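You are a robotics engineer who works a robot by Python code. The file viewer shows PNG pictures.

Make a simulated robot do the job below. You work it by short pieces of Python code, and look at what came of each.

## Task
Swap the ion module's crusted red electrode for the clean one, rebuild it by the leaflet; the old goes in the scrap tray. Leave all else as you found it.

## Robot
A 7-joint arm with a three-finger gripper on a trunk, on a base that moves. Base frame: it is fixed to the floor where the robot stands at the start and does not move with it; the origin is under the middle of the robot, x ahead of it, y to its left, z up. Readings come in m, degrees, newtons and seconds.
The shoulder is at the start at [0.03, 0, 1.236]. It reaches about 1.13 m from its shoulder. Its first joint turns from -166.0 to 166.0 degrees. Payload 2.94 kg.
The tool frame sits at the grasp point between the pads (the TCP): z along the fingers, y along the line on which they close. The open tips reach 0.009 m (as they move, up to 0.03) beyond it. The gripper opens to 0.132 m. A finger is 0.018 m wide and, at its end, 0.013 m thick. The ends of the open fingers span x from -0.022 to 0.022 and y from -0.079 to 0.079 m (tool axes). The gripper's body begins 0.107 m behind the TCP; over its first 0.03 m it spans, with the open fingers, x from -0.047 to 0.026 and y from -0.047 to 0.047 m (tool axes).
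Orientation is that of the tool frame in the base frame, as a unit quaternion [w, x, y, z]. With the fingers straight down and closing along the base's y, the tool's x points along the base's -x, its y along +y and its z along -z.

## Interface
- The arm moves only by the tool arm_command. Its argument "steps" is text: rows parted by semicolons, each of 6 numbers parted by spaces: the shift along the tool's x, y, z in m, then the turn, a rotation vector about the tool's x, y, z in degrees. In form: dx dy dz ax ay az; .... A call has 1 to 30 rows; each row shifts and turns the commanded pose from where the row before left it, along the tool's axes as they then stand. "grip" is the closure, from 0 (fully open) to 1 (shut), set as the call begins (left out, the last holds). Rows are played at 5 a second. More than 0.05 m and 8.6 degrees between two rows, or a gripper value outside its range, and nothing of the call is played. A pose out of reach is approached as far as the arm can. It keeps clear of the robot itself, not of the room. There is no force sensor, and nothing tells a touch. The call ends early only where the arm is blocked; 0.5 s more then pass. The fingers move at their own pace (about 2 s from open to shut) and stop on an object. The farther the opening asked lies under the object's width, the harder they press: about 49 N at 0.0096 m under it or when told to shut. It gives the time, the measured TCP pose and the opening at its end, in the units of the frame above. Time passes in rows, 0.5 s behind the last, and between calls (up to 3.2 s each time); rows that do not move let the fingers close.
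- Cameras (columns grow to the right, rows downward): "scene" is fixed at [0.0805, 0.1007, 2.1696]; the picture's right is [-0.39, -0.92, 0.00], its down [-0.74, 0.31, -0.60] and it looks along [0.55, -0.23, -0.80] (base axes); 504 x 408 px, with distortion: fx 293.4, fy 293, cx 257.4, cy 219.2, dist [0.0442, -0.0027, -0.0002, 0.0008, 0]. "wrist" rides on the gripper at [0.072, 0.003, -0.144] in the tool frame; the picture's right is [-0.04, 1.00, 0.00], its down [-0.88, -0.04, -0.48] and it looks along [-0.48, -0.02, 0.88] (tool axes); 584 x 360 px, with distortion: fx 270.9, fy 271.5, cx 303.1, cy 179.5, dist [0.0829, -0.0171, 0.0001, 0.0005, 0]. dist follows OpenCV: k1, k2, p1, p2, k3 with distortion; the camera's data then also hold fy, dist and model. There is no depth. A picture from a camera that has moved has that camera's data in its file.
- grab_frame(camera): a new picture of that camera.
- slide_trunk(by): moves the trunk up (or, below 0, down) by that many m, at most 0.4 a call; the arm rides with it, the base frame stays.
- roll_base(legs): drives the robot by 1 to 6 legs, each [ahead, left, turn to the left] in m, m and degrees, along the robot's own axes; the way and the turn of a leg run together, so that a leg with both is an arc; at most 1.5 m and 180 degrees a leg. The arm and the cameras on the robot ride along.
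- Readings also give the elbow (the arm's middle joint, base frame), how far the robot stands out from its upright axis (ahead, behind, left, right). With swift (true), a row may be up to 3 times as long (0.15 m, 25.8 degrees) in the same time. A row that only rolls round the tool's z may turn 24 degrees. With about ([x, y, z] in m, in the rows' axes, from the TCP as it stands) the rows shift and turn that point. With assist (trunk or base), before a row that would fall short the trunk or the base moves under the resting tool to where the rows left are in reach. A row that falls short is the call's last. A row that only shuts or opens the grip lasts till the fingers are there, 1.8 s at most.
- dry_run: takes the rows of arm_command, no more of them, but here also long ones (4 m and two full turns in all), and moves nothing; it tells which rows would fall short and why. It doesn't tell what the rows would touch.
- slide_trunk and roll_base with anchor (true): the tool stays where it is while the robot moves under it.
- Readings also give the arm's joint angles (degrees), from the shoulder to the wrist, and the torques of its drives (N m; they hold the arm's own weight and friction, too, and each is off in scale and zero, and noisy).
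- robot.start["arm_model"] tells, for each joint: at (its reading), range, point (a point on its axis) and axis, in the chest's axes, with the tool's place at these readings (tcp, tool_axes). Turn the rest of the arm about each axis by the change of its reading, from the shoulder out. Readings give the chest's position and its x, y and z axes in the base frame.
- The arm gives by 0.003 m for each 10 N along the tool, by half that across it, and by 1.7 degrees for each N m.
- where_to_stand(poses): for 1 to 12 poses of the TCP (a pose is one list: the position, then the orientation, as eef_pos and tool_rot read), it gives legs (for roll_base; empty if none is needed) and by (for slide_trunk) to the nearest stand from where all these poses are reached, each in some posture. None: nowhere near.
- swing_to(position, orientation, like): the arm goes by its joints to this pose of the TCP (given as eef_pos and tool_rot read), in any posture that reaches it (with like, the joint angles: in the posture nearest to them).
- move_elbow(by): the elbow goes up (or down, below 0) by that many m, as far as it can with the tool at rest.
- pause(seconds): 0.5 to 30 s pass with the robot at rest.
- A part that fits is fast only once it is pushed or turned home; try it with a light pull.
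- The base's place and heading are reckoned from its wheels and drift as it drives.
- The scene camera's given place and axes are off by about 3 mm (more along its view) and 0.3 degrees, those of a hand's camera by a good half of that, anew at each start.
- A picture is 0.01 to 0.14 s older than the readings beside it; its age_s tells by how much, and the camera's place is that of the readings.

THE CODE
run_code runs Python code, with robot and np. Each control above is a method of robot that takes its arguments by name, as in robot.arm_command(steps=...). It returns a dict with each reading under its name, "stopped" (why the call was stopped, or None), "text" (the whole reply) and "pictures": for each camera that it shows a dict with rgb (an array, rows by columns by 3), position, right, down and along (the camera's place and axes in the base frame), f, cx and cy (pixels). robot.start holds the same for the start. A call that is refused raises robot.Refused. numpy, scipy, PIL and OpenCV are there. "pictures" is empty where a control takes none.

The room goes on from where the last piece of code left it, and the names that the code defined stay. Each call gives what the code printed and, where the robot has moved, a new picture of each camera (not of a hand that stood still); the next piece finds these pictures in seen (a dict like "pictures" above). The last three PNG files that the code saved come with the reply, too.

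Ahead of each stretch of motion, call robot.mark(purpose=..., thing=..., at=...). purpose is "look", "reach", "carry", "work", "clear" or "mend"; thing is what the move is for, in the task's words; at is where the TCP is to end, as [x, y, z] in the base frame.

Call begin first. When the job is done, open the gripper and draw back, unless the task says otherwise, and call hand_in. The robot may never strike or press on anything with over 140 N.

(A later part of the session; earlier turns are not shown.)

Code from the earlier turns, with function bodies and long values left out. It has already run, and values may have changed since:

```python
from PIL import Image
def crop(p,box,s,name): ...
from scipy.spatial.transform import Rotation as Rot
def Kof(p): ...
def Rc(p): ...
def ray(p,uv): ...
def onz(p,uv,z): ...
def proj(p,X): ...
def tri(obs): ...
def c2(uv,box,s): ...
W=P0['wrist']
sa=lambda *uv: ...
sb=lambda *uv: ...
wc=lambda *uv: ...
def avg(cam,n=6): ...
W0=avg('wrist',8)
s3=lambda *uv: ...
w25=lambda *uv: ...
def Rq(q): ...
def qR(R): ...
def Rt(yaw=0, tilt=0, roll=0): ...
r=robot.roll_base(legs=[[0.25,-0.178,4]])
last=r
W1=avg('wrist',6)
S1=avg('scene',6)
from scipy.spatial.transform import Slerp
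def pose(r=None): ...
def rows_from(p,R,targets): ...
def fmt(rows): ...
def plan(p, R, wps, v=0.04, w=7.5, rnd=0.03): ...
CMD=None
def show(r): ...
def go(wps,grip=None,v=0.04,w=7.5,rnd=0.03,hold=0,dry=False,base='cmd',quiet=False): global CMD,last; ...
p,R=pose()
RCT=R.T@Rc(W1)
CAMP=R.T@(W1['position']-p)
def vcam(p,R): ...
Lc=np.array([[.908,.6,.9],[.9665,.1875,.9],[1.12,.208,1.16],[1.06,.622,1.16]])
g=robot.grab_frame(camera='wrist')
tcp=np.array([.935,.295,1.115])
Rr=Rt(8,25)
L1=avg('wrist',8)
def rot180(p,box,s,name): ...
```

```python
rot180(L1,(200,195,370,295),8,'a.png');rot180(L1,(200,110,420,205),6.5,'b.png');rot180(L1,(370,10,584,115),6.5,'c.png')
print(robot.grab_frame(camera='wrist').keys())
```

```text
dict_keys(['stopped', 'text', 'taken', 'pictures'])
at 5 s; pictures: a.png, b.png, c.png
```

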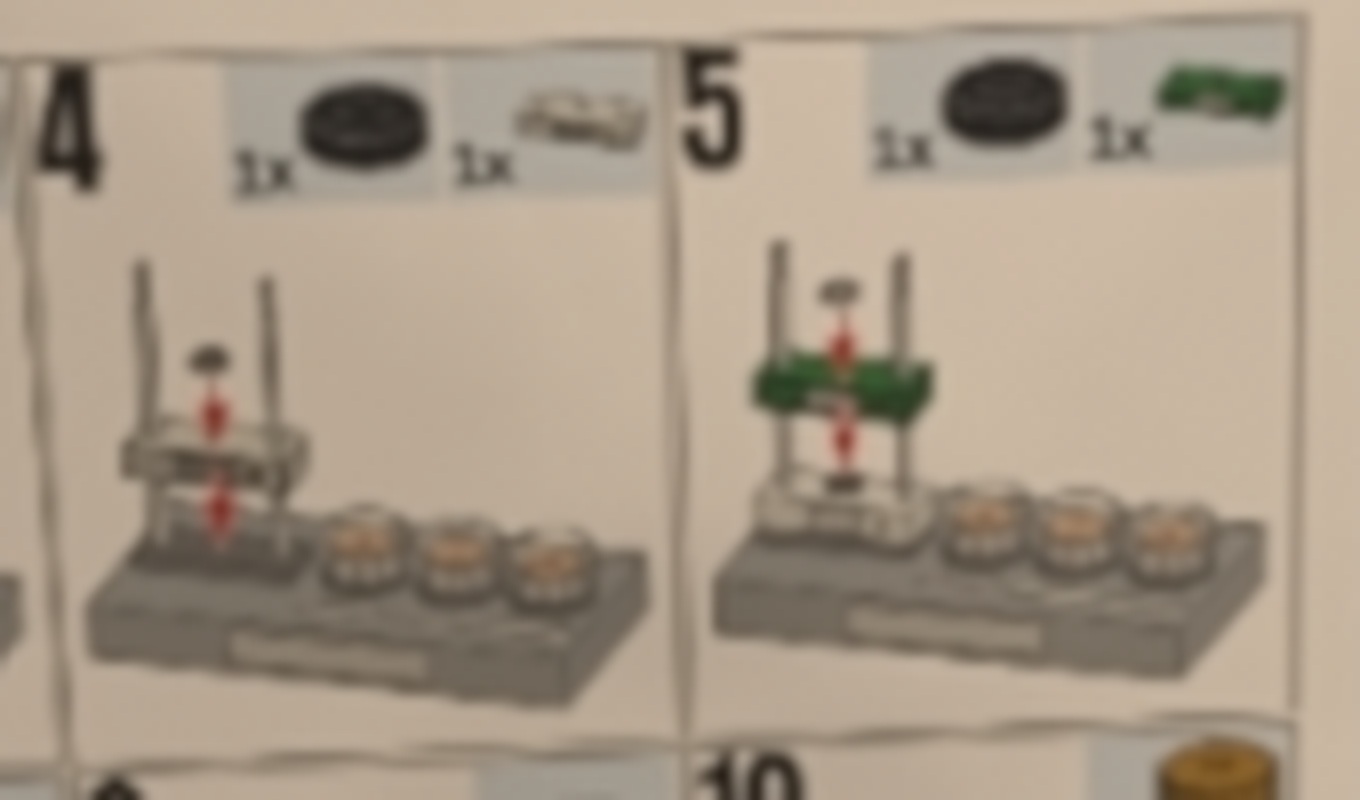

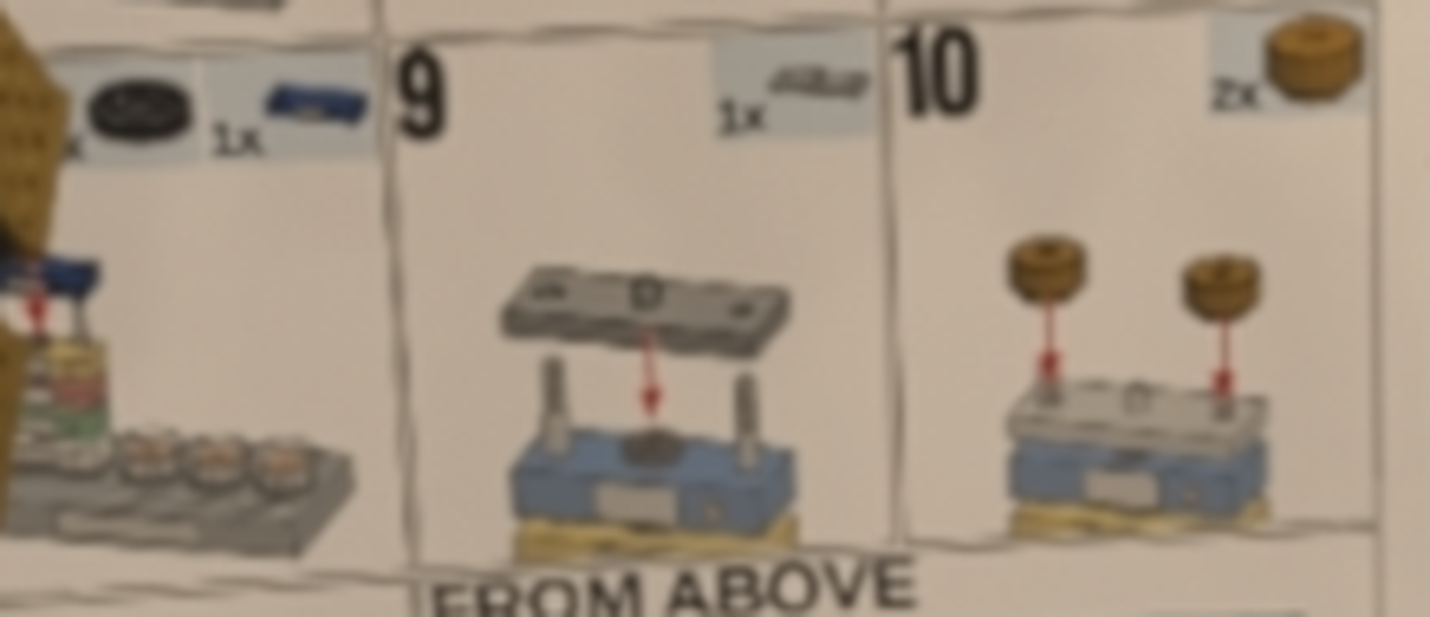

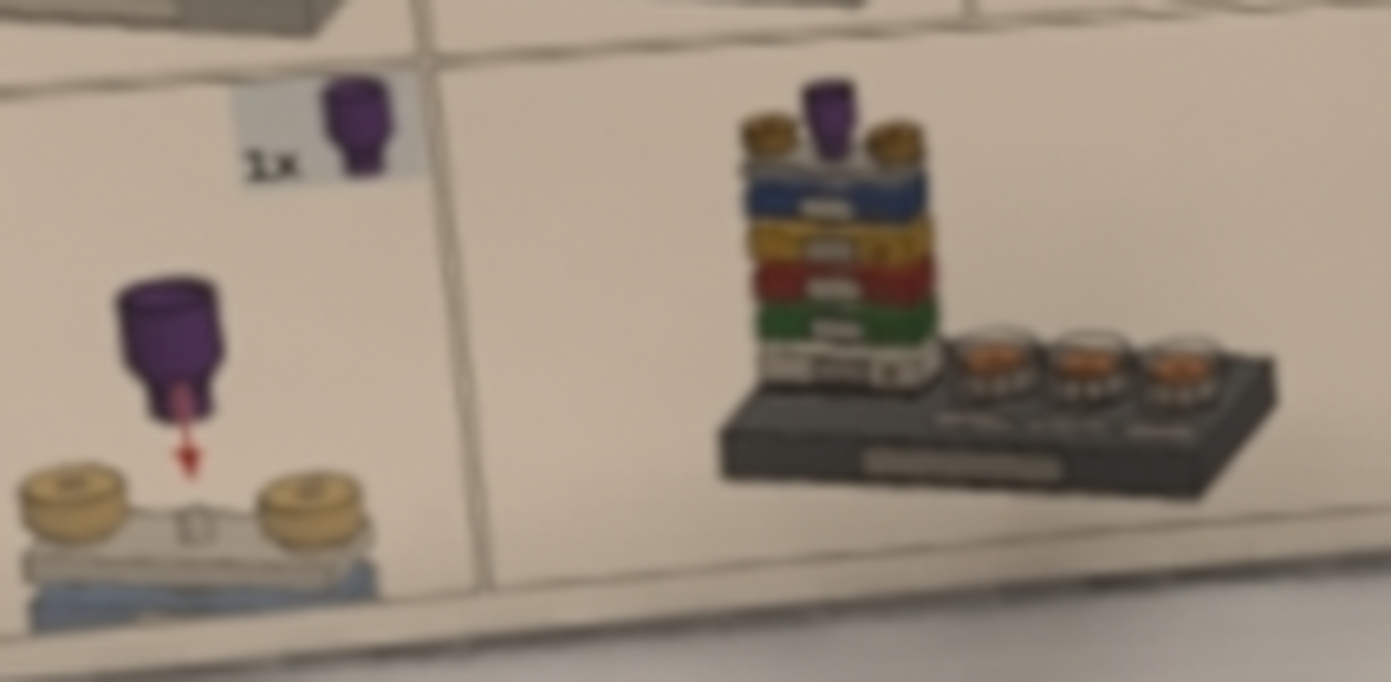

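```python
robot.mark(purpose="reach",thing="purple cup",at=[.775,.33,1.18])
go([([.87,.31,1.175],Rt(6,14)),([.775,.33,1.18],Rt(5))],grip=0.62,rnd=.05)
W2=avg('wrist',8);W2['pose']=pose();W2['w']=last['width']
crop(W2,(0,0,584,360),2.5,'a.png');crop(W2,(220,0,380,90),9,'b.png')
```

```text
t 7.3 pos [0.7763, 0.3278, 1.1816] w 0.0496 stop None J [-41.3, 28.1, 14.9, 68.6, 0.0, 68.3, 40.7] tq [0.13, -23.25, -21.29, -11.92, 0.11, 0.28, -0.01]
 err mm [ 1.3 -2.2  1.6] deg [-0.01  0.23 -0.07]
at 7 s; pictures: scene, wrist, a.png, b.png
```

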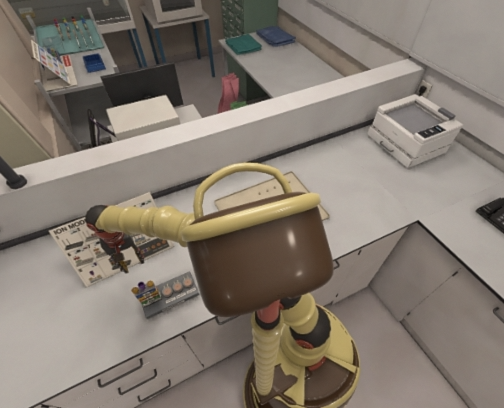

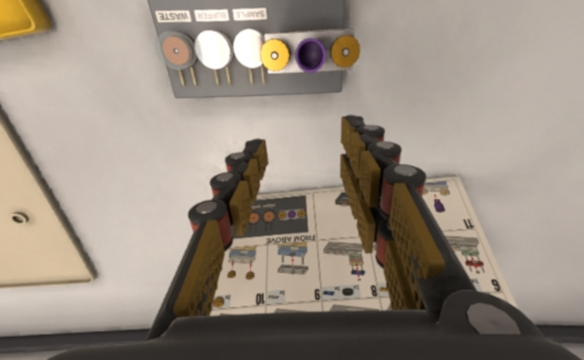

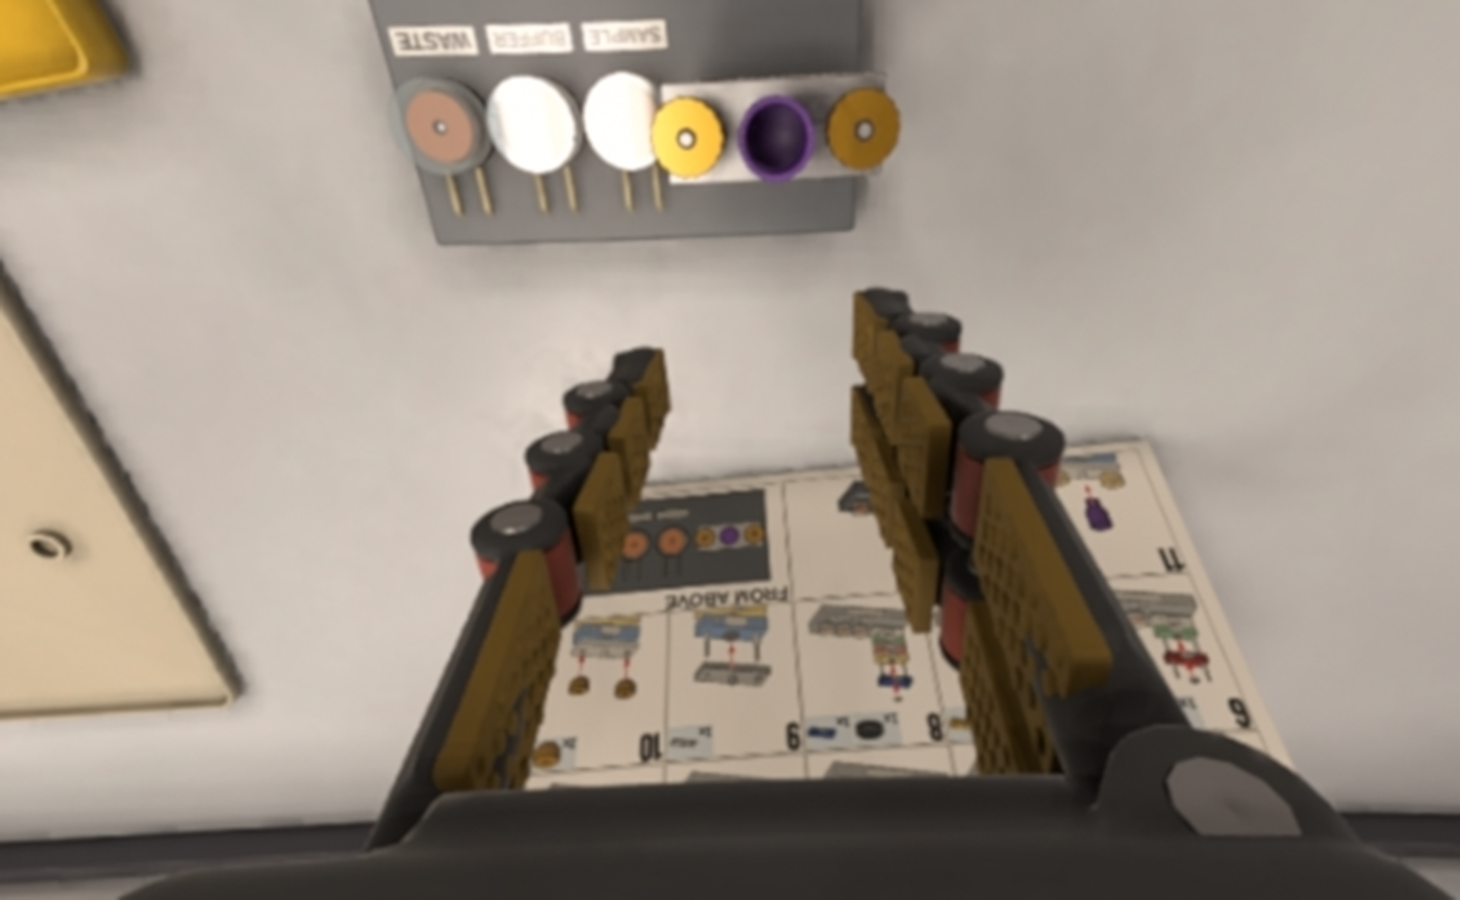

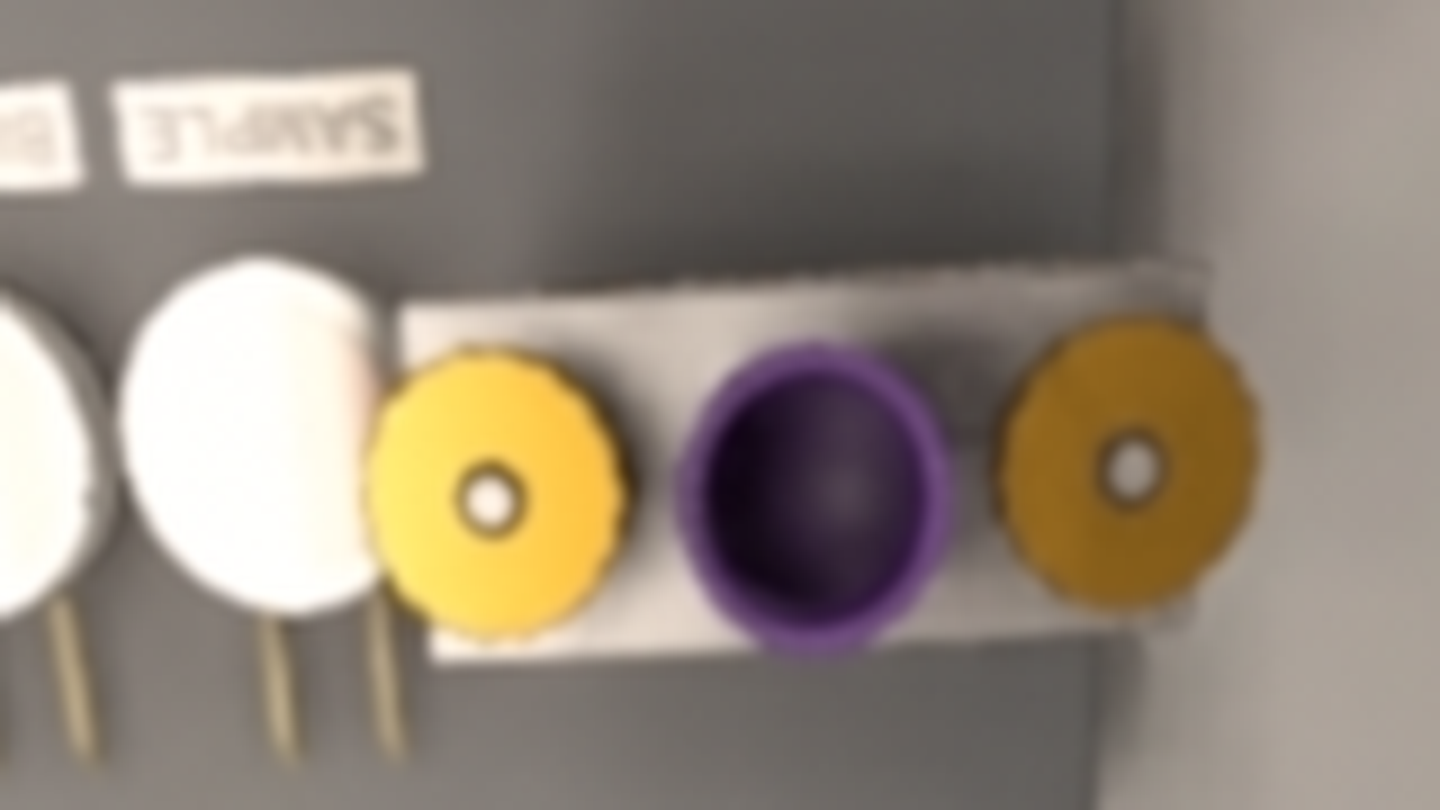

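```python
print(last['text'])
p,R=pose()
for q in (last['pictures']['wrist'],W2,seen['wrist']):
    print(q['position'],R.T@(q['position']-p),(R.T@Rc(q)).ravel())
p0,R0=pose(robot.start);print(R0.T@(W['position']-p0),(R0.T@Rc(W)).ravel())
w2=lambda *uv:c2(uv,(220,0),9); w1=lambda *uv:c2(uv,(350,0),6)
print('rodR',tri([(W2,w2(491,499)),(W1,w1(1315,457))]))
print('waste',tri([(W2,w25(440,127)),(W1,w1(246,430))]))
print('base corner',tri([(W2,w25(439,244)),(W1,w1(103,669))]))
print('base corner2',tri([(W2,w25(853,229)),(W1,w1(1050,603))]))
print('ring',tri([(W2,w25(47,546)),(W1,c2((975,636),(0,90),5))]))
print('rodR w0',tri([(W2,w2(491,499)),(W0,wc(634,558))]),tri([(W2,w2(1133,468)),(W0,wc(858,543))]),tri([(W2,w2(815,498)),(W0,wc(778,603))]))
```

```text
t: 7.3
eef_pos: [0.7763, 0.3278, 1.1816]
tool_rot: [-0.002, -0.043, 0.999, 0.0]
width: 0.0496
joint angles: [-41.3, 28.1, 14.9, 68.6, 0.0, 68.3, 40.7]
joint torques: [0.13, -23.25, -21.29, -11.92, 0.11, 0.28, -0.01]
elbow: [0.4898, 0.0382, 1.571]
joints allow a turn about the tool's z of: [130.0, -210.0]
trunk travel left (down, up): [-0.3, 0.24]
robot x, y, heading: [0.2593, -0.1698, 4.1]
stands out: [0.614, 0.27, 0.521, 0.27]
chest position: [0.2659, -0.1642, 1.2346]
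chest axes: [[0.9973, 0.0737, -0.0044], [-0.0737, 0.9973, -0.0043], [0.0041, 0.0046, 1.0]]
Traceback (most recent call last):
  File "code10", line 4, in <module>
    for q in (last['pictures']['wrist'],W2,seen['wrist']):
              ~~~~~~~~~~~~~~~~^^^^^^^^^
KeyError: 'wrist'
at 7 s; pictures: none, as the robot has not moved
```

```python
p,R=pose()
for q in (W2,seen['wrist']):
    print(q['position'],R.T@(q['position']-p),(R.T@Rc(q)).ravel())
p0,R0=pose(robot.start);print(R0.T@(W['position']-p0),(R0.T@Rc(W)).ravel())
w2=lambda *uv:c2(uv,(220,0),9); w1=lambda *uv:c2(uv,(350,0),6)
print('rodR',tri([(W2,w2(491,499)),(W1,w1(1315,457))]))
print('waste',tri([(W2,w25(440,127)),(W1,w1(246,430))]))
print('base corner',tri([(W2,w25(439,244)),(W1,w1(103,669))]))
print('base corner2',tri([(W2,w25(853,229)),(W1,w1(1050,603))]))
print('ring',tri([(W2,w25(47,546)),(W1,c2((975,636),(0,90),5))]))
print('rodR w0',tri([(W2,w2(491,499)),(W0,wc(634,558))]),tri([(W2,w2(1133,468)),(W0,wc(858,543))]),tri([(W2,w2(815,498)),(W0,wc(778,603))]))
```

```text
[0.704  0.3254 1.3251] [ 0.0728  0.0038 -0.1432] [-0.0443 -0.8786 -0.4756  0.999  -0.0381 -0.0228  0.0019 -0.4761  0.8794]
[0.704  0.3254 1.3251] [ 0.0728  0.0038 -0.1432] [-0.0443 -0.8786 -0.4756  0.999  -0.0381 -0.0228  0.0019 -0.4761  0.8794]
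[ 0.0715 -0.0004 -0.1437] [-0.0448 -0.8791 -0.4745  0.999  -0.0408 -0.0187 -0.003  -0.4748  0.8801]
rodR (array([0.7223, 0.3011, 1.0697]), [array([ 0. , -0.3]), array([-0.1,  0.3])])
waste (array([0.7334, 0.1678, 0.9448]), [array([-0. , -0.2]), array([-0. ,  0.2])])
base corner (array([0.7945, 0.1474, 0.9251]), [array([0., 0.]), array([ 0., -0.])])
base corner2 (array([0.7743, 0.3809, 0.9266]), [array([ 0. , -0.2]), array([-0.1,  0.2])])
ring (array([ 1.0289, -0.1715,  0.9039]), [array([ 0. , -0.3]), array([-0. ,  0.2])])
rodR w0 (array([0.7232, 0.3001, 1.0677]), [array([-1. ,  0.6]), array([ 0.6, -0.3])]) (array([0.7181, 0.3602, 1.0689]), [array([-1.2,  0.6]), array([ 0.8, -0.2])]) (array([0.7201, 0.3306, 1.0889]), [array([-0.7,  0.4]), array([ 0.4, -0.2])])
at 7 s; pictures: none, as the robot has not moved
```

```python
from PIL import ImageDraw
def grid(p,box,s,name,step=10,pts=None,gam=1.0):
    a=p['rgb'] if isinstance(p,dict) else p
    if gam!=1: a=(255*(a/255.)**gam).astype(np.uint8)
    im=Image.fromarray(a).crop(box); im=im.resize((int(im.width*s),int(im.height*s)),Image.BICUBIC); d=ImageDraw.Draw(im)
    f=lambda u,v:((u-box[0]+.5)*s-.5,(v-box[1]+.5)*s-.5)
    for u in range(-(-box[0]//step)*step,box[2],step):
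        x=f(u,0)[0]; d.line([x,0,x,8],fill=(0,255,255)); d.text((x+2,8),str(u),fill=(0,255,255))
    for v in range(-(-box[1]//step)*step,box[3],step):
        y=f(0,v)[1]; d.line([0,y,8,y],fill=(0,255,255)); d.text((10,y-5),str(v),fill=(0,255,255))
    if pts is not None:
        for u,v in pts:
            x,y=f(u,v); d.ellipse([x-1.5,y-1.5,x+1.5,y+1.5],fill=(0,255,0))
    im.save(name)
grid(W2,(230,105,390,205),9,'a.png',gam=.7)
grid(W1,(150,110,470,215),4.5,'b.png',gam=.7)
```

```text
at 7 s; pictures: a.png, b.png
```

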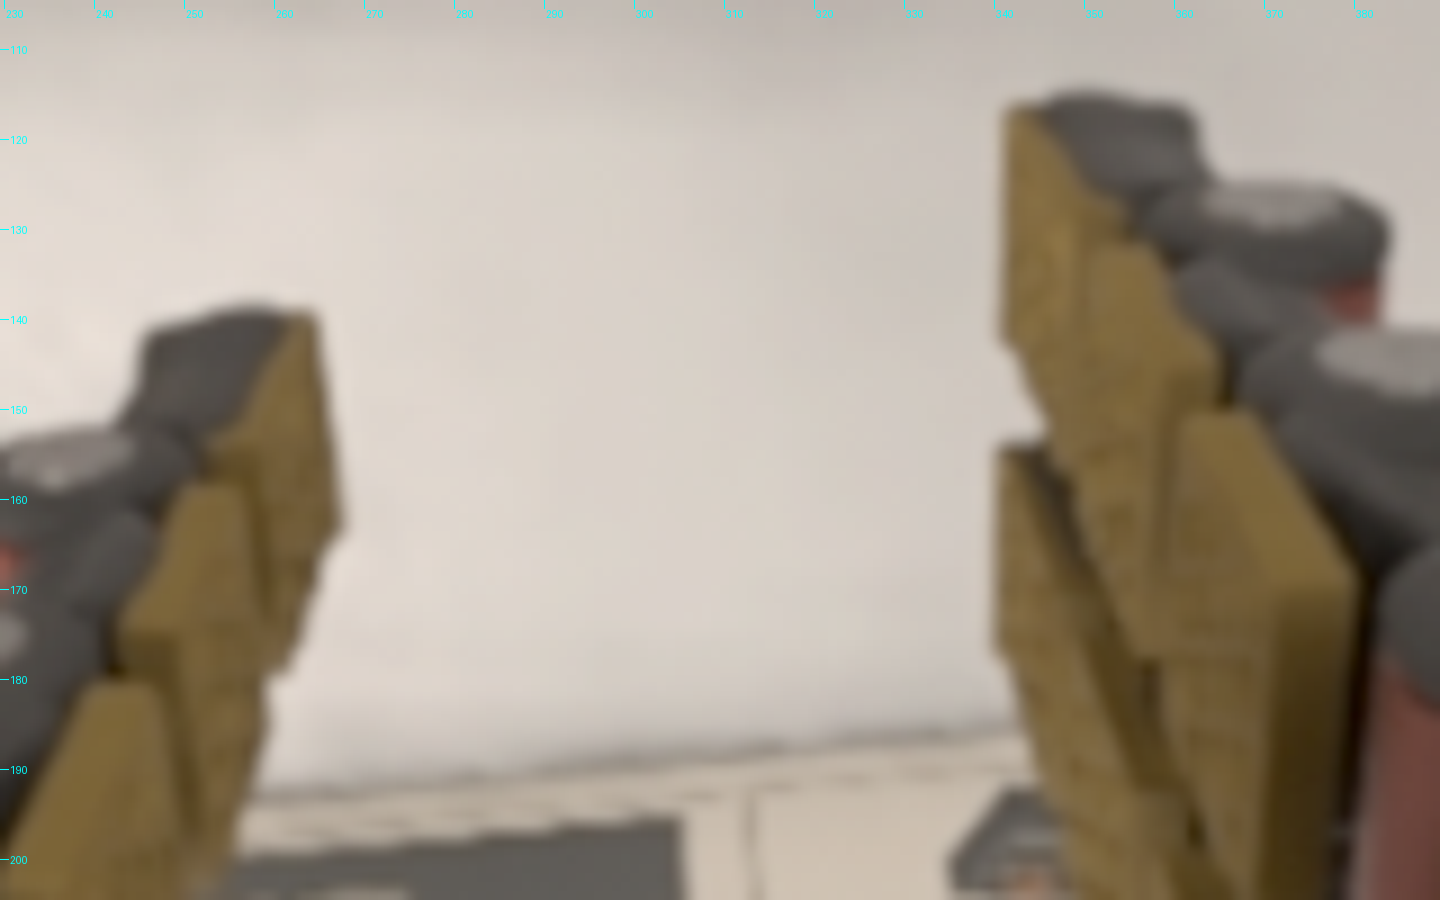

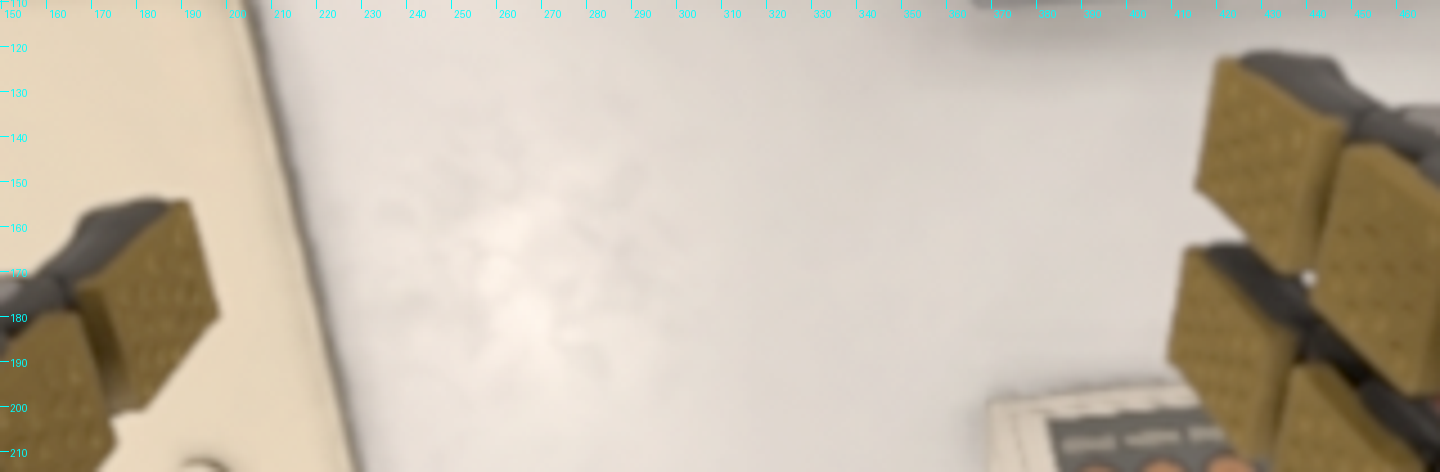

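```python
from scipy.optimize import least_squares
Ms=[pose(robot.start)[1].T@Rc(W0), W2['pose'][1].T@Rc(W2), RCT]
RCT=Rot.from_matrix(np.array(Ms)).mean().as_matrix(); CAMP=np.array([.072,.003,-.144]); print(RCT.T)
def tcam(dp=np.zeros(3),dr=np.zeros(3)):
    q=dict(W1);M=Rot.from_rotvec(dr).as_matrix()@RCT;q.update(position=CAMP+dp,right=M[:,0],down=M[:,1],along=M[:,2]);return q
TIP={0.0496:[(264.6,139.0),(267.7,163.7),(341.3,116.4),(340.7,142.5),(340.3,154.2),(340.0,177.5)],
0.1321:[(191.6,154.2),(198.6,179.7),(420.0,122.5),(415.3,151.3),(413.2,164.5),(409.2,189.3)]}
def tips(w,z,h=.009,c=.013): return np.array([[h,-w/2,z],[-h,-w/2,z],[c+h,w/2,z],[c-h,w/2,z],[-c+h,w/2,z],[-c-h,w/2,z]])
def f(x):
    c=tcam(x[:3],x[3:6]);r=[]
    for i,(w,uv) in enumerate(TIP.items()): r+=list((proj(c,tips(w+x[10],x[6+i],x[8],x[9]))-uv).ravel()/.4)
    return np.r_[r,x[:3]/.002,x[3:6]/.004,(x[7]-.009)/.001,(x[8]+x[9]-.022)/.0005,x[10]/.001]
s=least_squares(f,[0,0,0,0,0,0,.028,.009,.009,.013,0],x_scale=1e-3);print(s.x*1e3,s.fun.round(1))
```

```text
[[-0.0439  0.999  -0.0001]
 [-0.8791 -0.0387 -0.475 ]
 [-0.4745 -0.0207  0.88  ]]
[-1.8645  0.0399  1.4203  0.2879 -0.67    2.241  29.0517  8.6449  8.7866 13.0389  0.8283] [ 0.9  1.2  0.4 -0.5  0.4 -0.   0.2  0.2  0.5  0.4  0.  -1.  -0.4 -0.6 -0.5  0.5  0.4 -0.7 -0.4  0.4 -0.6 -0.1 -0.8  0.3 -0.9  0.   0.7  0.1 -0.2
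  0.6 -0.4 -0.3  0.8]
at 7 s; pictures: none, as the robot has not moved
```

```python
YAW=4.9;RM=Rt(YAW)
LOG=[]
def campose(q):
    R=Rc(q)@RCT.T; return q['position']-R@CAMP,R
def snap(n=6):
    q=avg('wrist',n);q['pose']=pose();q['w']=last['width'];q['cmd']=CMD;q['J']=last['joint angles'];q['tq']=last['joint torques'];LOG.append(q)
    p,R=campose(q)
    if CMD is not None: print(' snap',len(LOG)-1,'camTCP',p,'-cmd',np.round((p-CMD[0])*1e3,1),'rot',np.round(np.degrees(Rot.from_matrix(R@CMD[1].T).as_rotvec()),2))
    return q
print(campose(W2)[0],campose(L1)[0])
robot.mark(purpose="reach",thing="purple cup",at=[.720,.3306,1.104])
go([([.7195,.332,1.138],RM)],grip=0.68,v=.03)
W3=snap()
grid(W3,(200,80,420,260),6,'a.png',gam=.8)
```

```text
[0.7756 0.3283 1.1809] [0.935  0.2926 1.1134]
t 9.0 pos [0.7196, 0.3305, 1.14] w 0.0427 stop None J [-44.9, 23.4, 19.3, 76.4, 0.1, 60.9, 44.2] tq [0.65, -21.83, -20.77, -11.73, 0.15, 0.16, -0.04]
 err mm [ 0.1 -1.5  2. ] deg [-0.12  0.22  0.03]
 snap 0 camTCP [0.7205 0.3294 1.1399] -cmd [ 1.  -2.6  1.9] rot [-0.26  0.2  -0.03]
at 9 s; pictures: scene, wrist, a.png
```

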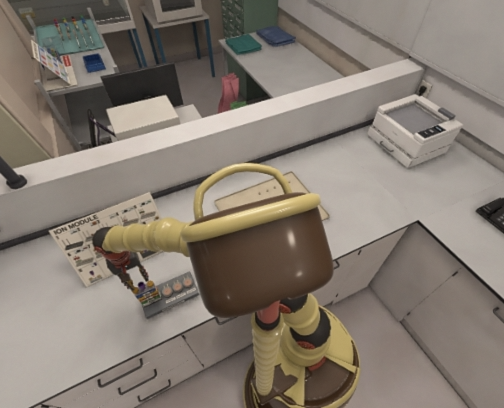

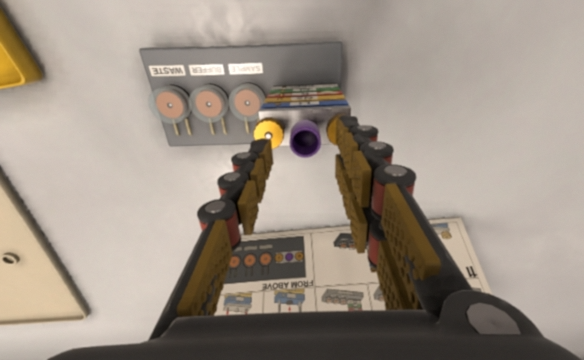

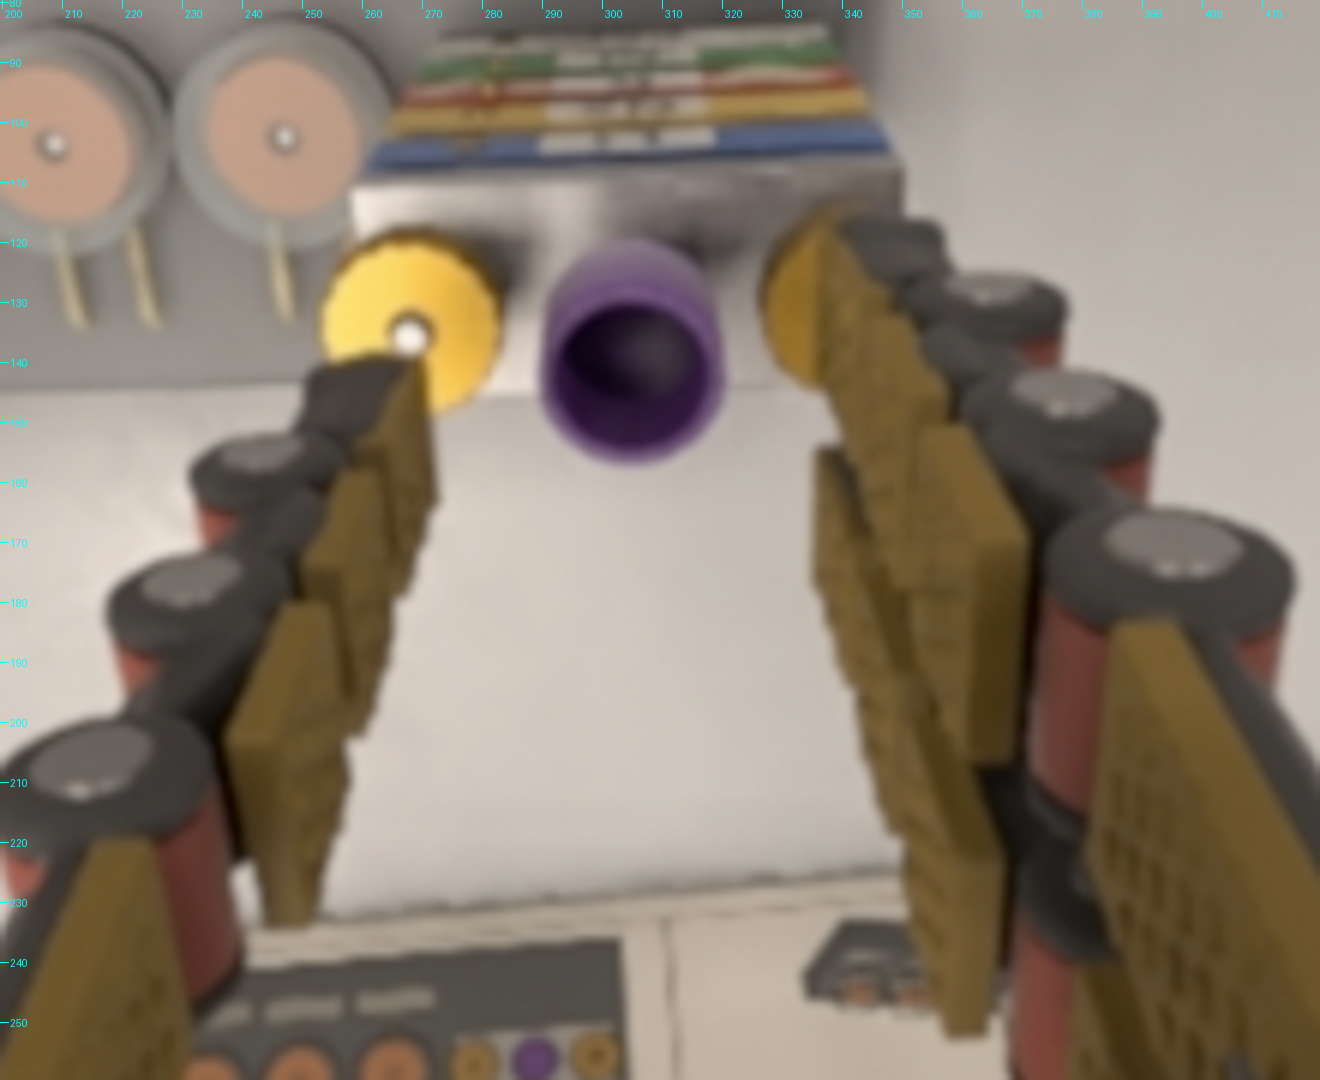

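```python
DP=s.x[:3].copy();DR=s.x[3:6].copy()
def fixc(q,dp=None,dr=None,pR=None):
    dp=DP if dp is None else dp; dr=DR if dr is None else dr
    p,R=campose(q) if pR is None else pR
    o=dict(q);M=R@Rot.from_rotvec(dr).as_matrix()@RCT
    o.update(position=p+R@(CAMP+dp),right=M[:,0],down=M[:,1],along=M[:,2]);return o
F2,F3,F1,F0=fixc(W2),fixc(W3),fixc(W1),fixc(W0)
print('cup',tri([(F2,w2(815,498)),(F3,(305.0,142.2))]))
print('cup',tri([(F2,w2(815,498)),(F3,(305.0,142.2)),(F0,wc(778,603))]))
print('rodR',tri([(F2,w2(491,499)),(F3,(267.8,135.6)),(F1,w1(1315,457))]))
print('rodR',tri([(F2,w2(491,499)),(F3,(267.8,135.6))]))
print('cup from W3 at z',onz(F3,(305,142.2),1.089), 'dia',np.linalg.norm(onz(F3,(289.7,142.6),1.089)-onz(F3,(320.4,141.8),1.089)))
print('nut dia',np.linalg.norm(onz(F3,(253.2,135),1.067)-onz(F3,(283,134),1.067)))
print('ring',tri([(F2,w25(47,546)),(F1,c2((975,636),(0,90),5)),(F3,(9,258.5))]))
grid(W3,(0,235,50,285),12,'a.png');grid(W2,(0,195,50,245),12,'b.png');grid(W1,(170,192,220,242),12,'c.png')
```

```text
cup (array([0.7216, 0.3307, 1.0922]), [array([-0.5, -0. ]), array([0.5, 0. ])])
cup (array([0.7227, 0.3304, 1.0875]), [array([-1.1,  1.1]), array([-0.1, -0.7]), array([ 0.7, -0.1])])
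rodR (array([0.7249, 0.3006, 1.0693]), [array([-0.8,  0.5]), array([ 0.6, -0.9]), array([0.2, 0.3])])
rodR (array([0.7241, 0.3012, 1.0738]), [array([-0.7, -0.1]), array([0.7, 0.1])])
cup from W3 at z [0.7227 0.3304 1.089 ] dia 0.023171613106306763
nut dia 0.024698466809217123
ring (array([ 1.0288, -0.1708,  0.9053]), [array([-0.8,  0. ]), array([0.1, 0.2]), array([ 0.8, -0.4])])
at 9 s; pictures: a.png, b.png, c.png
```

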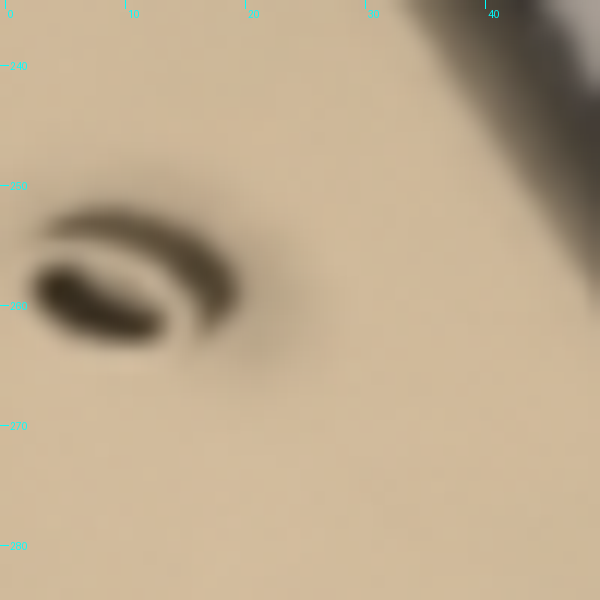

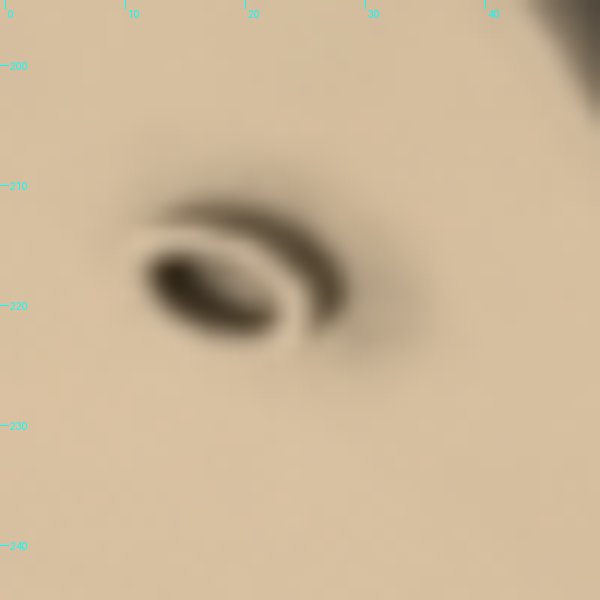

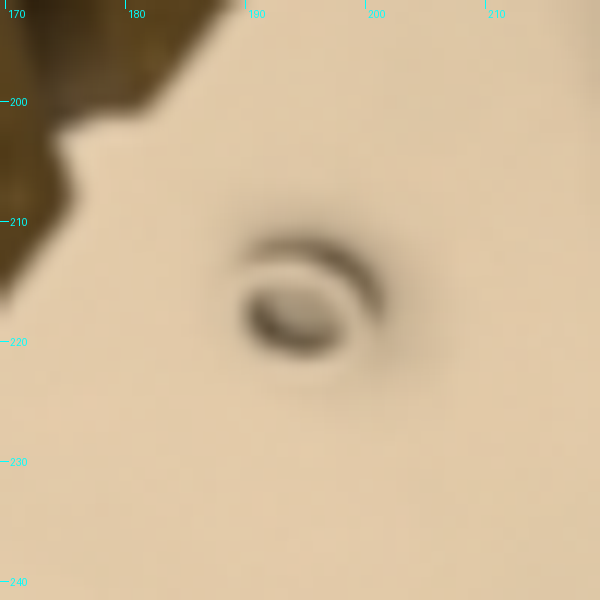

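```python
off=np.array([.75,-2.0,1.6])*1e-3;Roff=Rot.from_rotvec(np.radians([-.13,.24,-.03])).as_matrix()
W2['cmd']=(np.array([.775,.33,1.18])+off,Roff@Rt(5));W3['cmd']=(CMD[0]+off,Roff@CMD[1]);CMD=W3['cmd']
fc=lambda q:fixc(q,pR=q['cmd'])
F2,F3=fc(W2),fc(W3)
print('cup',tri([(F2,w2(815,498)),(F3,(305.0,142.2))]))
print('rodR',tri([(F2,w2(491,499)),(F3,(267.8,135.6))]))
cup=tri([(F2,w2(815,498)),(F3,(305.0,142.2))])[0]
def G(w): return float(np.clip(1-w/.1321,0,1))
def grip(w):
    global last
    last=robot.arm_command(steps='0 0 0 0 0 0',grip=G(w));show(last)
CUPG=np.array([cup[0],cup[1],1.105])
go([(CUPG,RM)],v=.02)
W4=snap(4)
grid(W4,(220,100,400,230),7,'a.png',gam=.8)
```

```text
cup (array([0.7217, 0.331 , 1.0907]), [array([0.2, 0. ]), array([-0.2, -0. ])])
rodR (array([0.7243, 0.3011, 1.0718]), [array([0., 0.]), array([-0.1, -0. ])])
t 9.8 pos [0.7217, 0.3304, 1.1061] w 0.0427 stop None J [-44.8, 24.5, 21.0, 77.3, 0.3, 56.9, 44.0] tq [-0.28, -22.44, -20.24, -11.01, 0.01, 0.1, -0.11]
 err mm [-0.  -0.6  1.1] deg [ 0.11  0.12 -0.09]
 snap 1 camTCP [0.7201 0.3286 1.1054] -cmd [-1.6 -2.4  0.4] rot [ 0.06  0.12 -0.11]
at 10 s; pictures: scene, wrist, a.png
```

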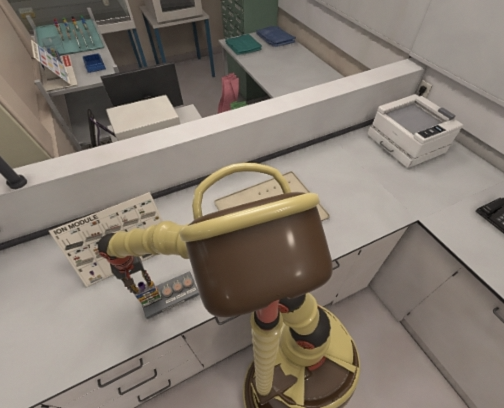

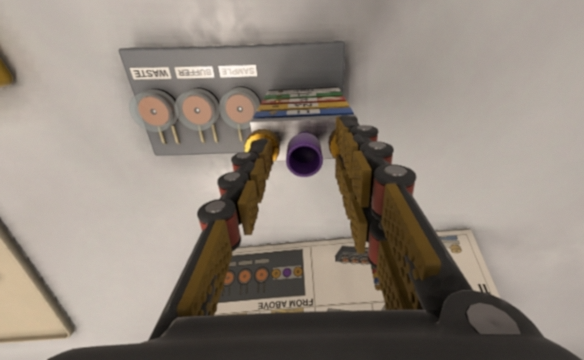

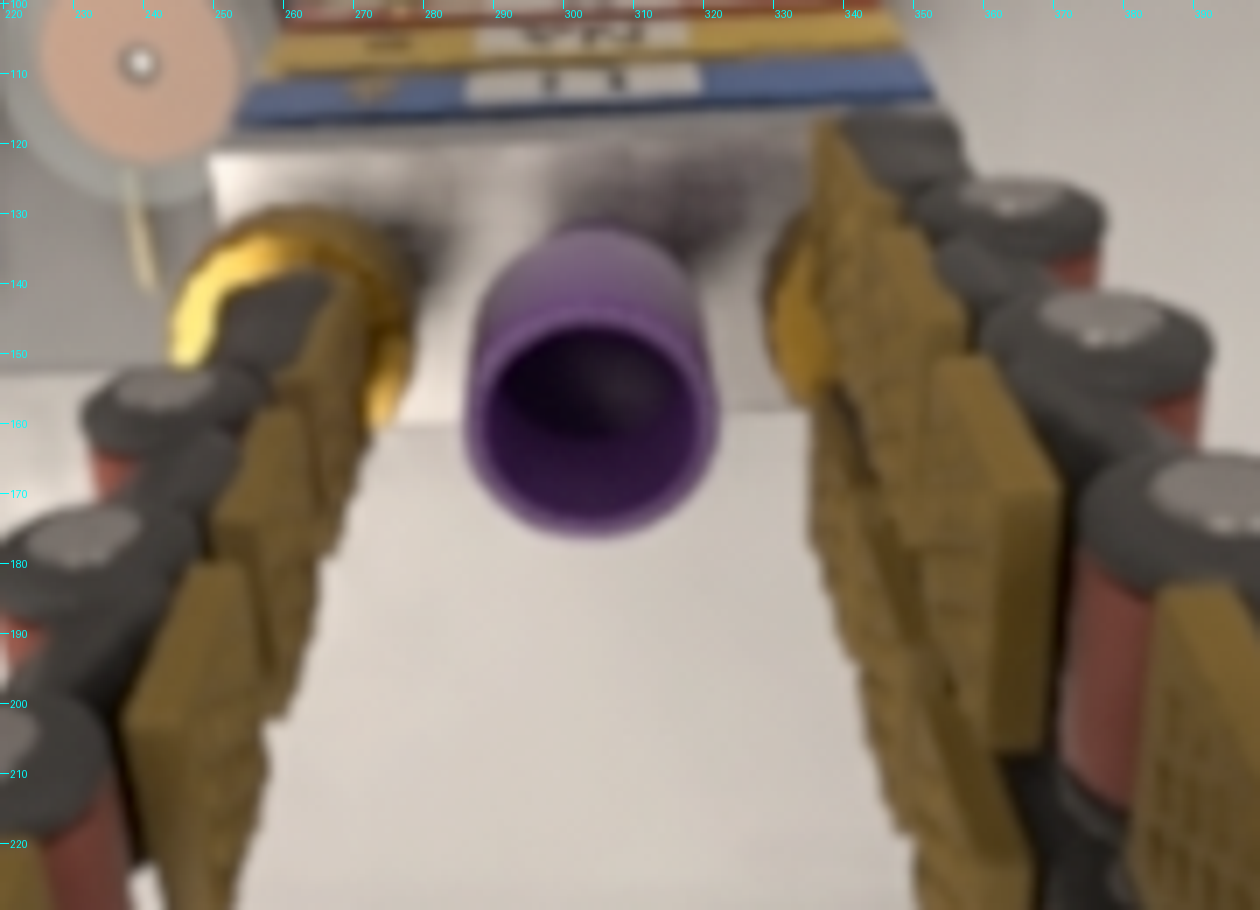

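```python
F4=fc(W4);print('cup',tri([(F2,w2(815,498)),(F3,(305.0,142.2)),(F4,(304.0,160.0))]))
grip(.016)
W5=snap(4)
robot.mark(purpose="work",thing="purple cup",at=list(CUPG+[0,0,.035]))
go([(CUPG+[0,0,.012],RM,.004),(CUPG+[0,0,.035],RM,.012)])
W6=snap(4)
grid(W5,(220,70,400,200),7,'a.png',gam=.8);grid(W6,(220,70,400,200),7,'b.png',gam=.8)
```

```text
cup (array([0.7216, 0.3311, 1.0918]), [array([ 0.4, -0.1]), array([-0.1,  0.3]), array([-0.4, -0.4])])
t 10.9 pos [0.7218, 0.3304, 1.1058] w 0.0221 stop None J [-45.0, 24.5, 21.0, 77.3, -0.3, 56.8, 44.5] tq [0.35, -22.04, -20.95, -11.52, -0.01, 0.1, -0.04]
 snap 2 camTCP [0.7221 0.3298 1.1042] -cmd [ 0.3 -1.2 -0.8] rot [-0.06 -0.27 -0.02]
t 12.5 pos [0.7215, 0.3321, 1.1393] w 0.0221 stop None J [-45.0, 23.3, 19.4, 76.5, -0.3, 60.5, 44.5] tq [0.41, -22.69, -20.8, -11.49, 0.0, 0.12, -0.03]
 err mm [-0.2  1.1 -0.7] deg [-0.22 -0.12  0.03]
 snap 3 camTCP [0.7225 0.33   1.1402] -cmd [ 0.8 -1.   0.2] rot [-0.25 -0.32  0.03]
at 13 s; pictures: scene, wrist, a.png, b.png
```

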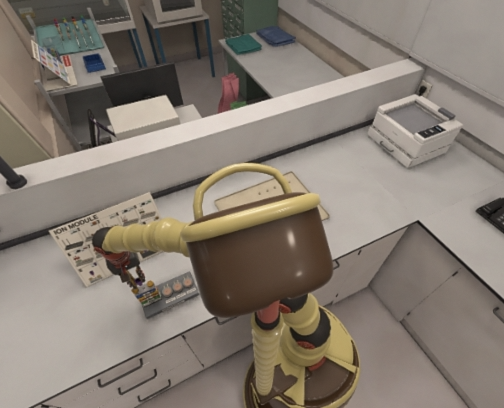

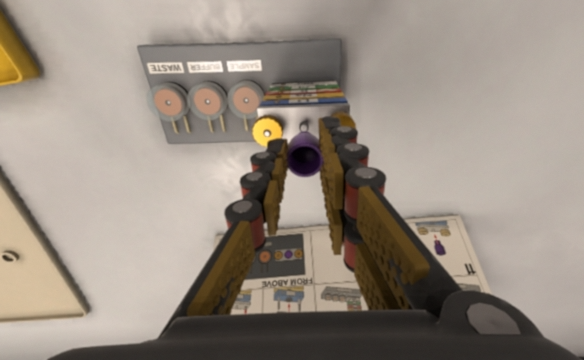

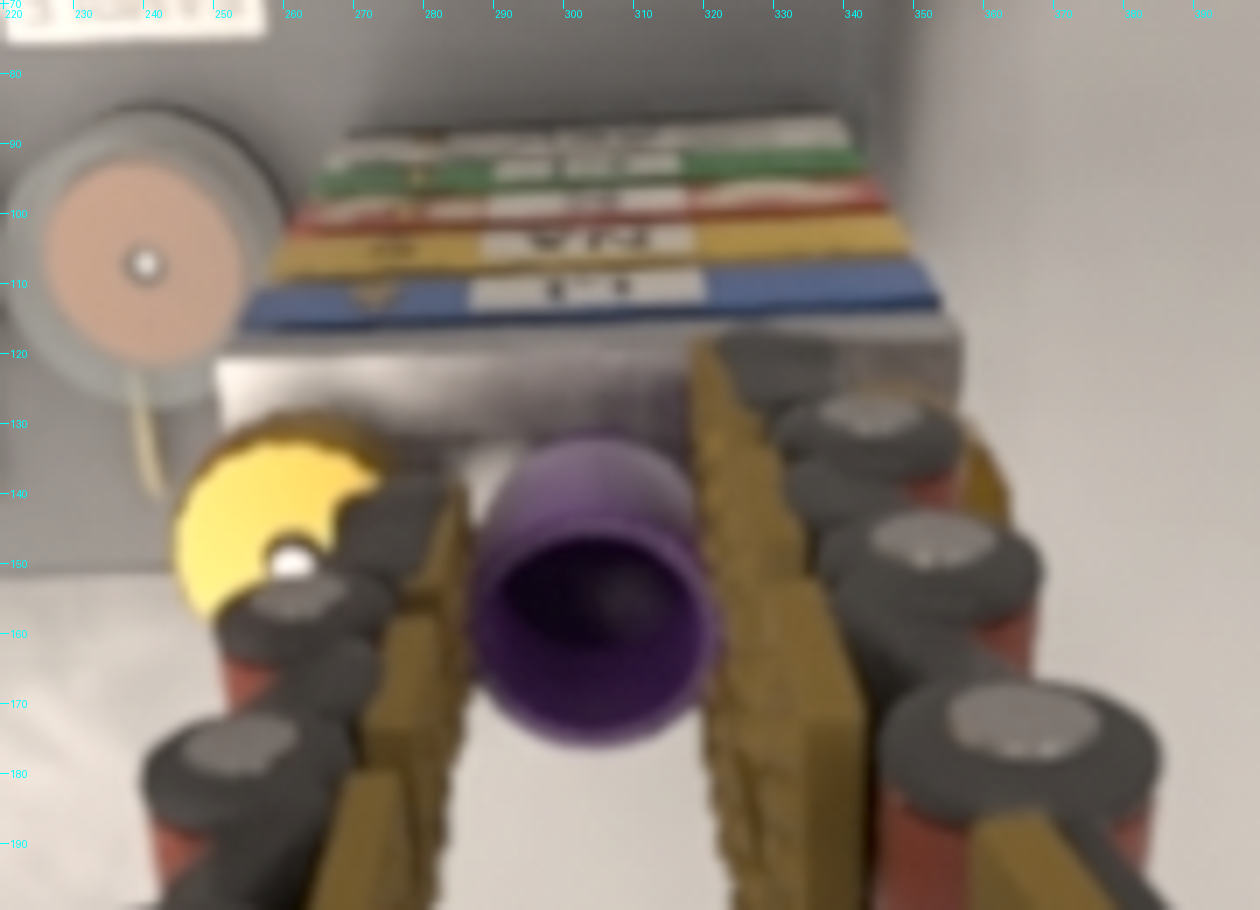

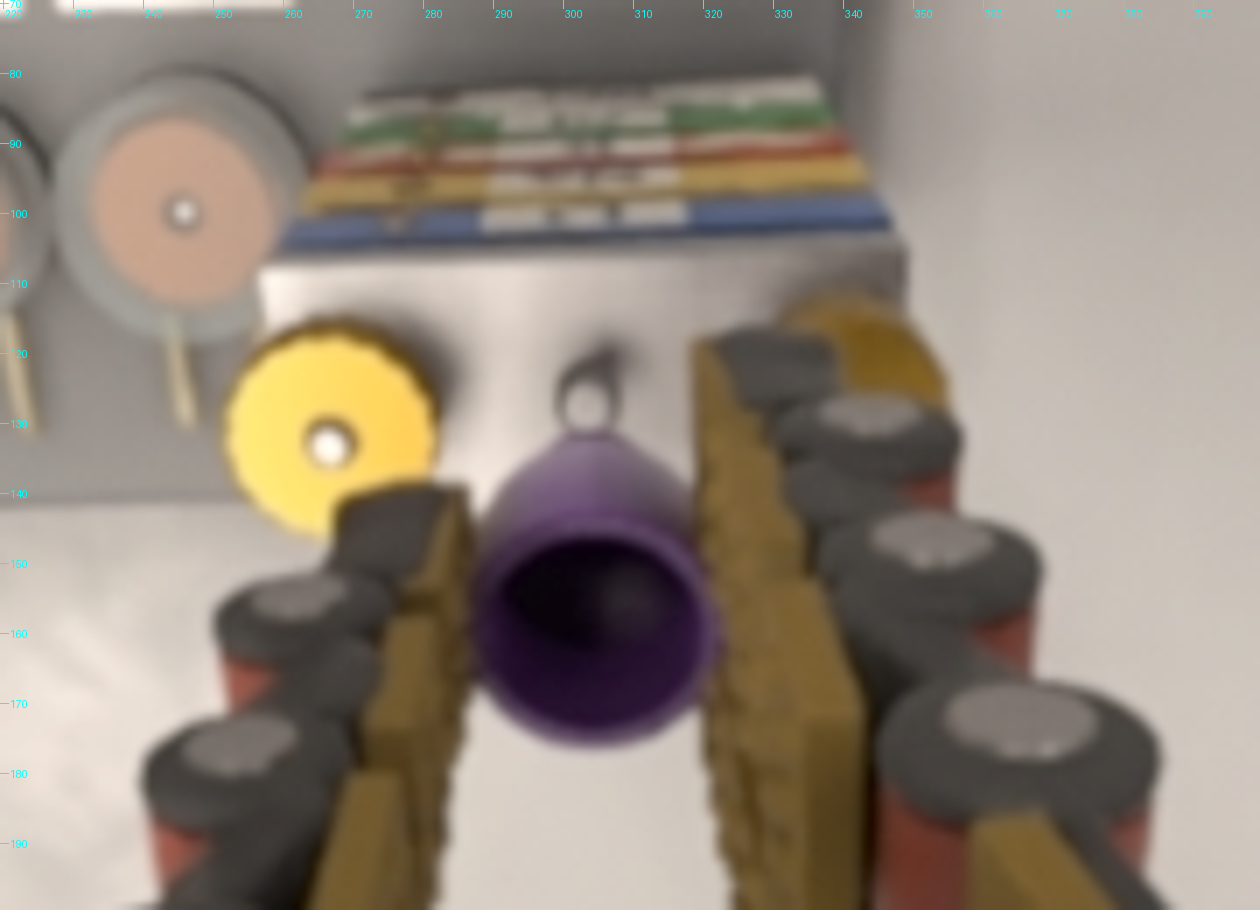

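```python
F5,F6=fc(W5),fc(W6)
print('cover corner',tri([(F2,w2(400,303)),(F3,(258.3,111)),(F5,(250.5,121)),(F6,(256.6,107.8))]))
print('cover corner2',tri([(F2,w2(435,662)),(F1,w1(1140,540))]))
ringobs=[(F2,(17.0,219.0)),(F1,(194.2,218.3)),(F3,(7.7,259.6))]
ring=tri(ringobs);print(ring);ring=ring[0]
robot.mark(purpose="carry",thing="purple cup",at=[ring[0],ring[1],.952])
go([([.76,.25,1.15],RM),([ring[0]-.02,ring[1]+.03,1.04],RM),([ring[0],ring[1],.998],RM,.025)],v=.045,rnd=.06)
W7=snap()
grid(W7,(240,90,370,190),9,'a.png',gam=.9)
```

```text
cover corner (array([0.7094, 0.2915, 1.0536]), [array([0.7, 0.1]), array([-0.1, -0.2]), array([-0.9, -0.6]), array([0.2, 0.6])])
cover corner2 (array([0.7407, 0.2932, 1.0521]), [array([ 0. , -0.4]), array([-0.1,  0.4])])
(array([ 1.0306, -0.172 ,  0.9059]), [array([ 0.2, -0.1]), array([-0.1, -0.3]), array([-0.1,  0.5])])
t 16.6 pos [1.0316, -0.1721, 0.9972] w 0.0221 stop None J [4.6, 42.4, 19.7, 62.2, 0.0, 55.1, -5.2] tq [0.24, -26.9, -21.87, -11.02, 0.12, 0.12, -0.09]
 err mm [ 1.  -0.1 -0.8] deg [-0.1  -0.35 -0.2 ]
 snap 4 camTCP [ 1.0321 -0.1729  0.9962] -cmd [ 1.5 -1.  -1.8] rot [-0.1  -0.33 -0.12]
at 17 s; pictures: scene, wrist, a.png
```

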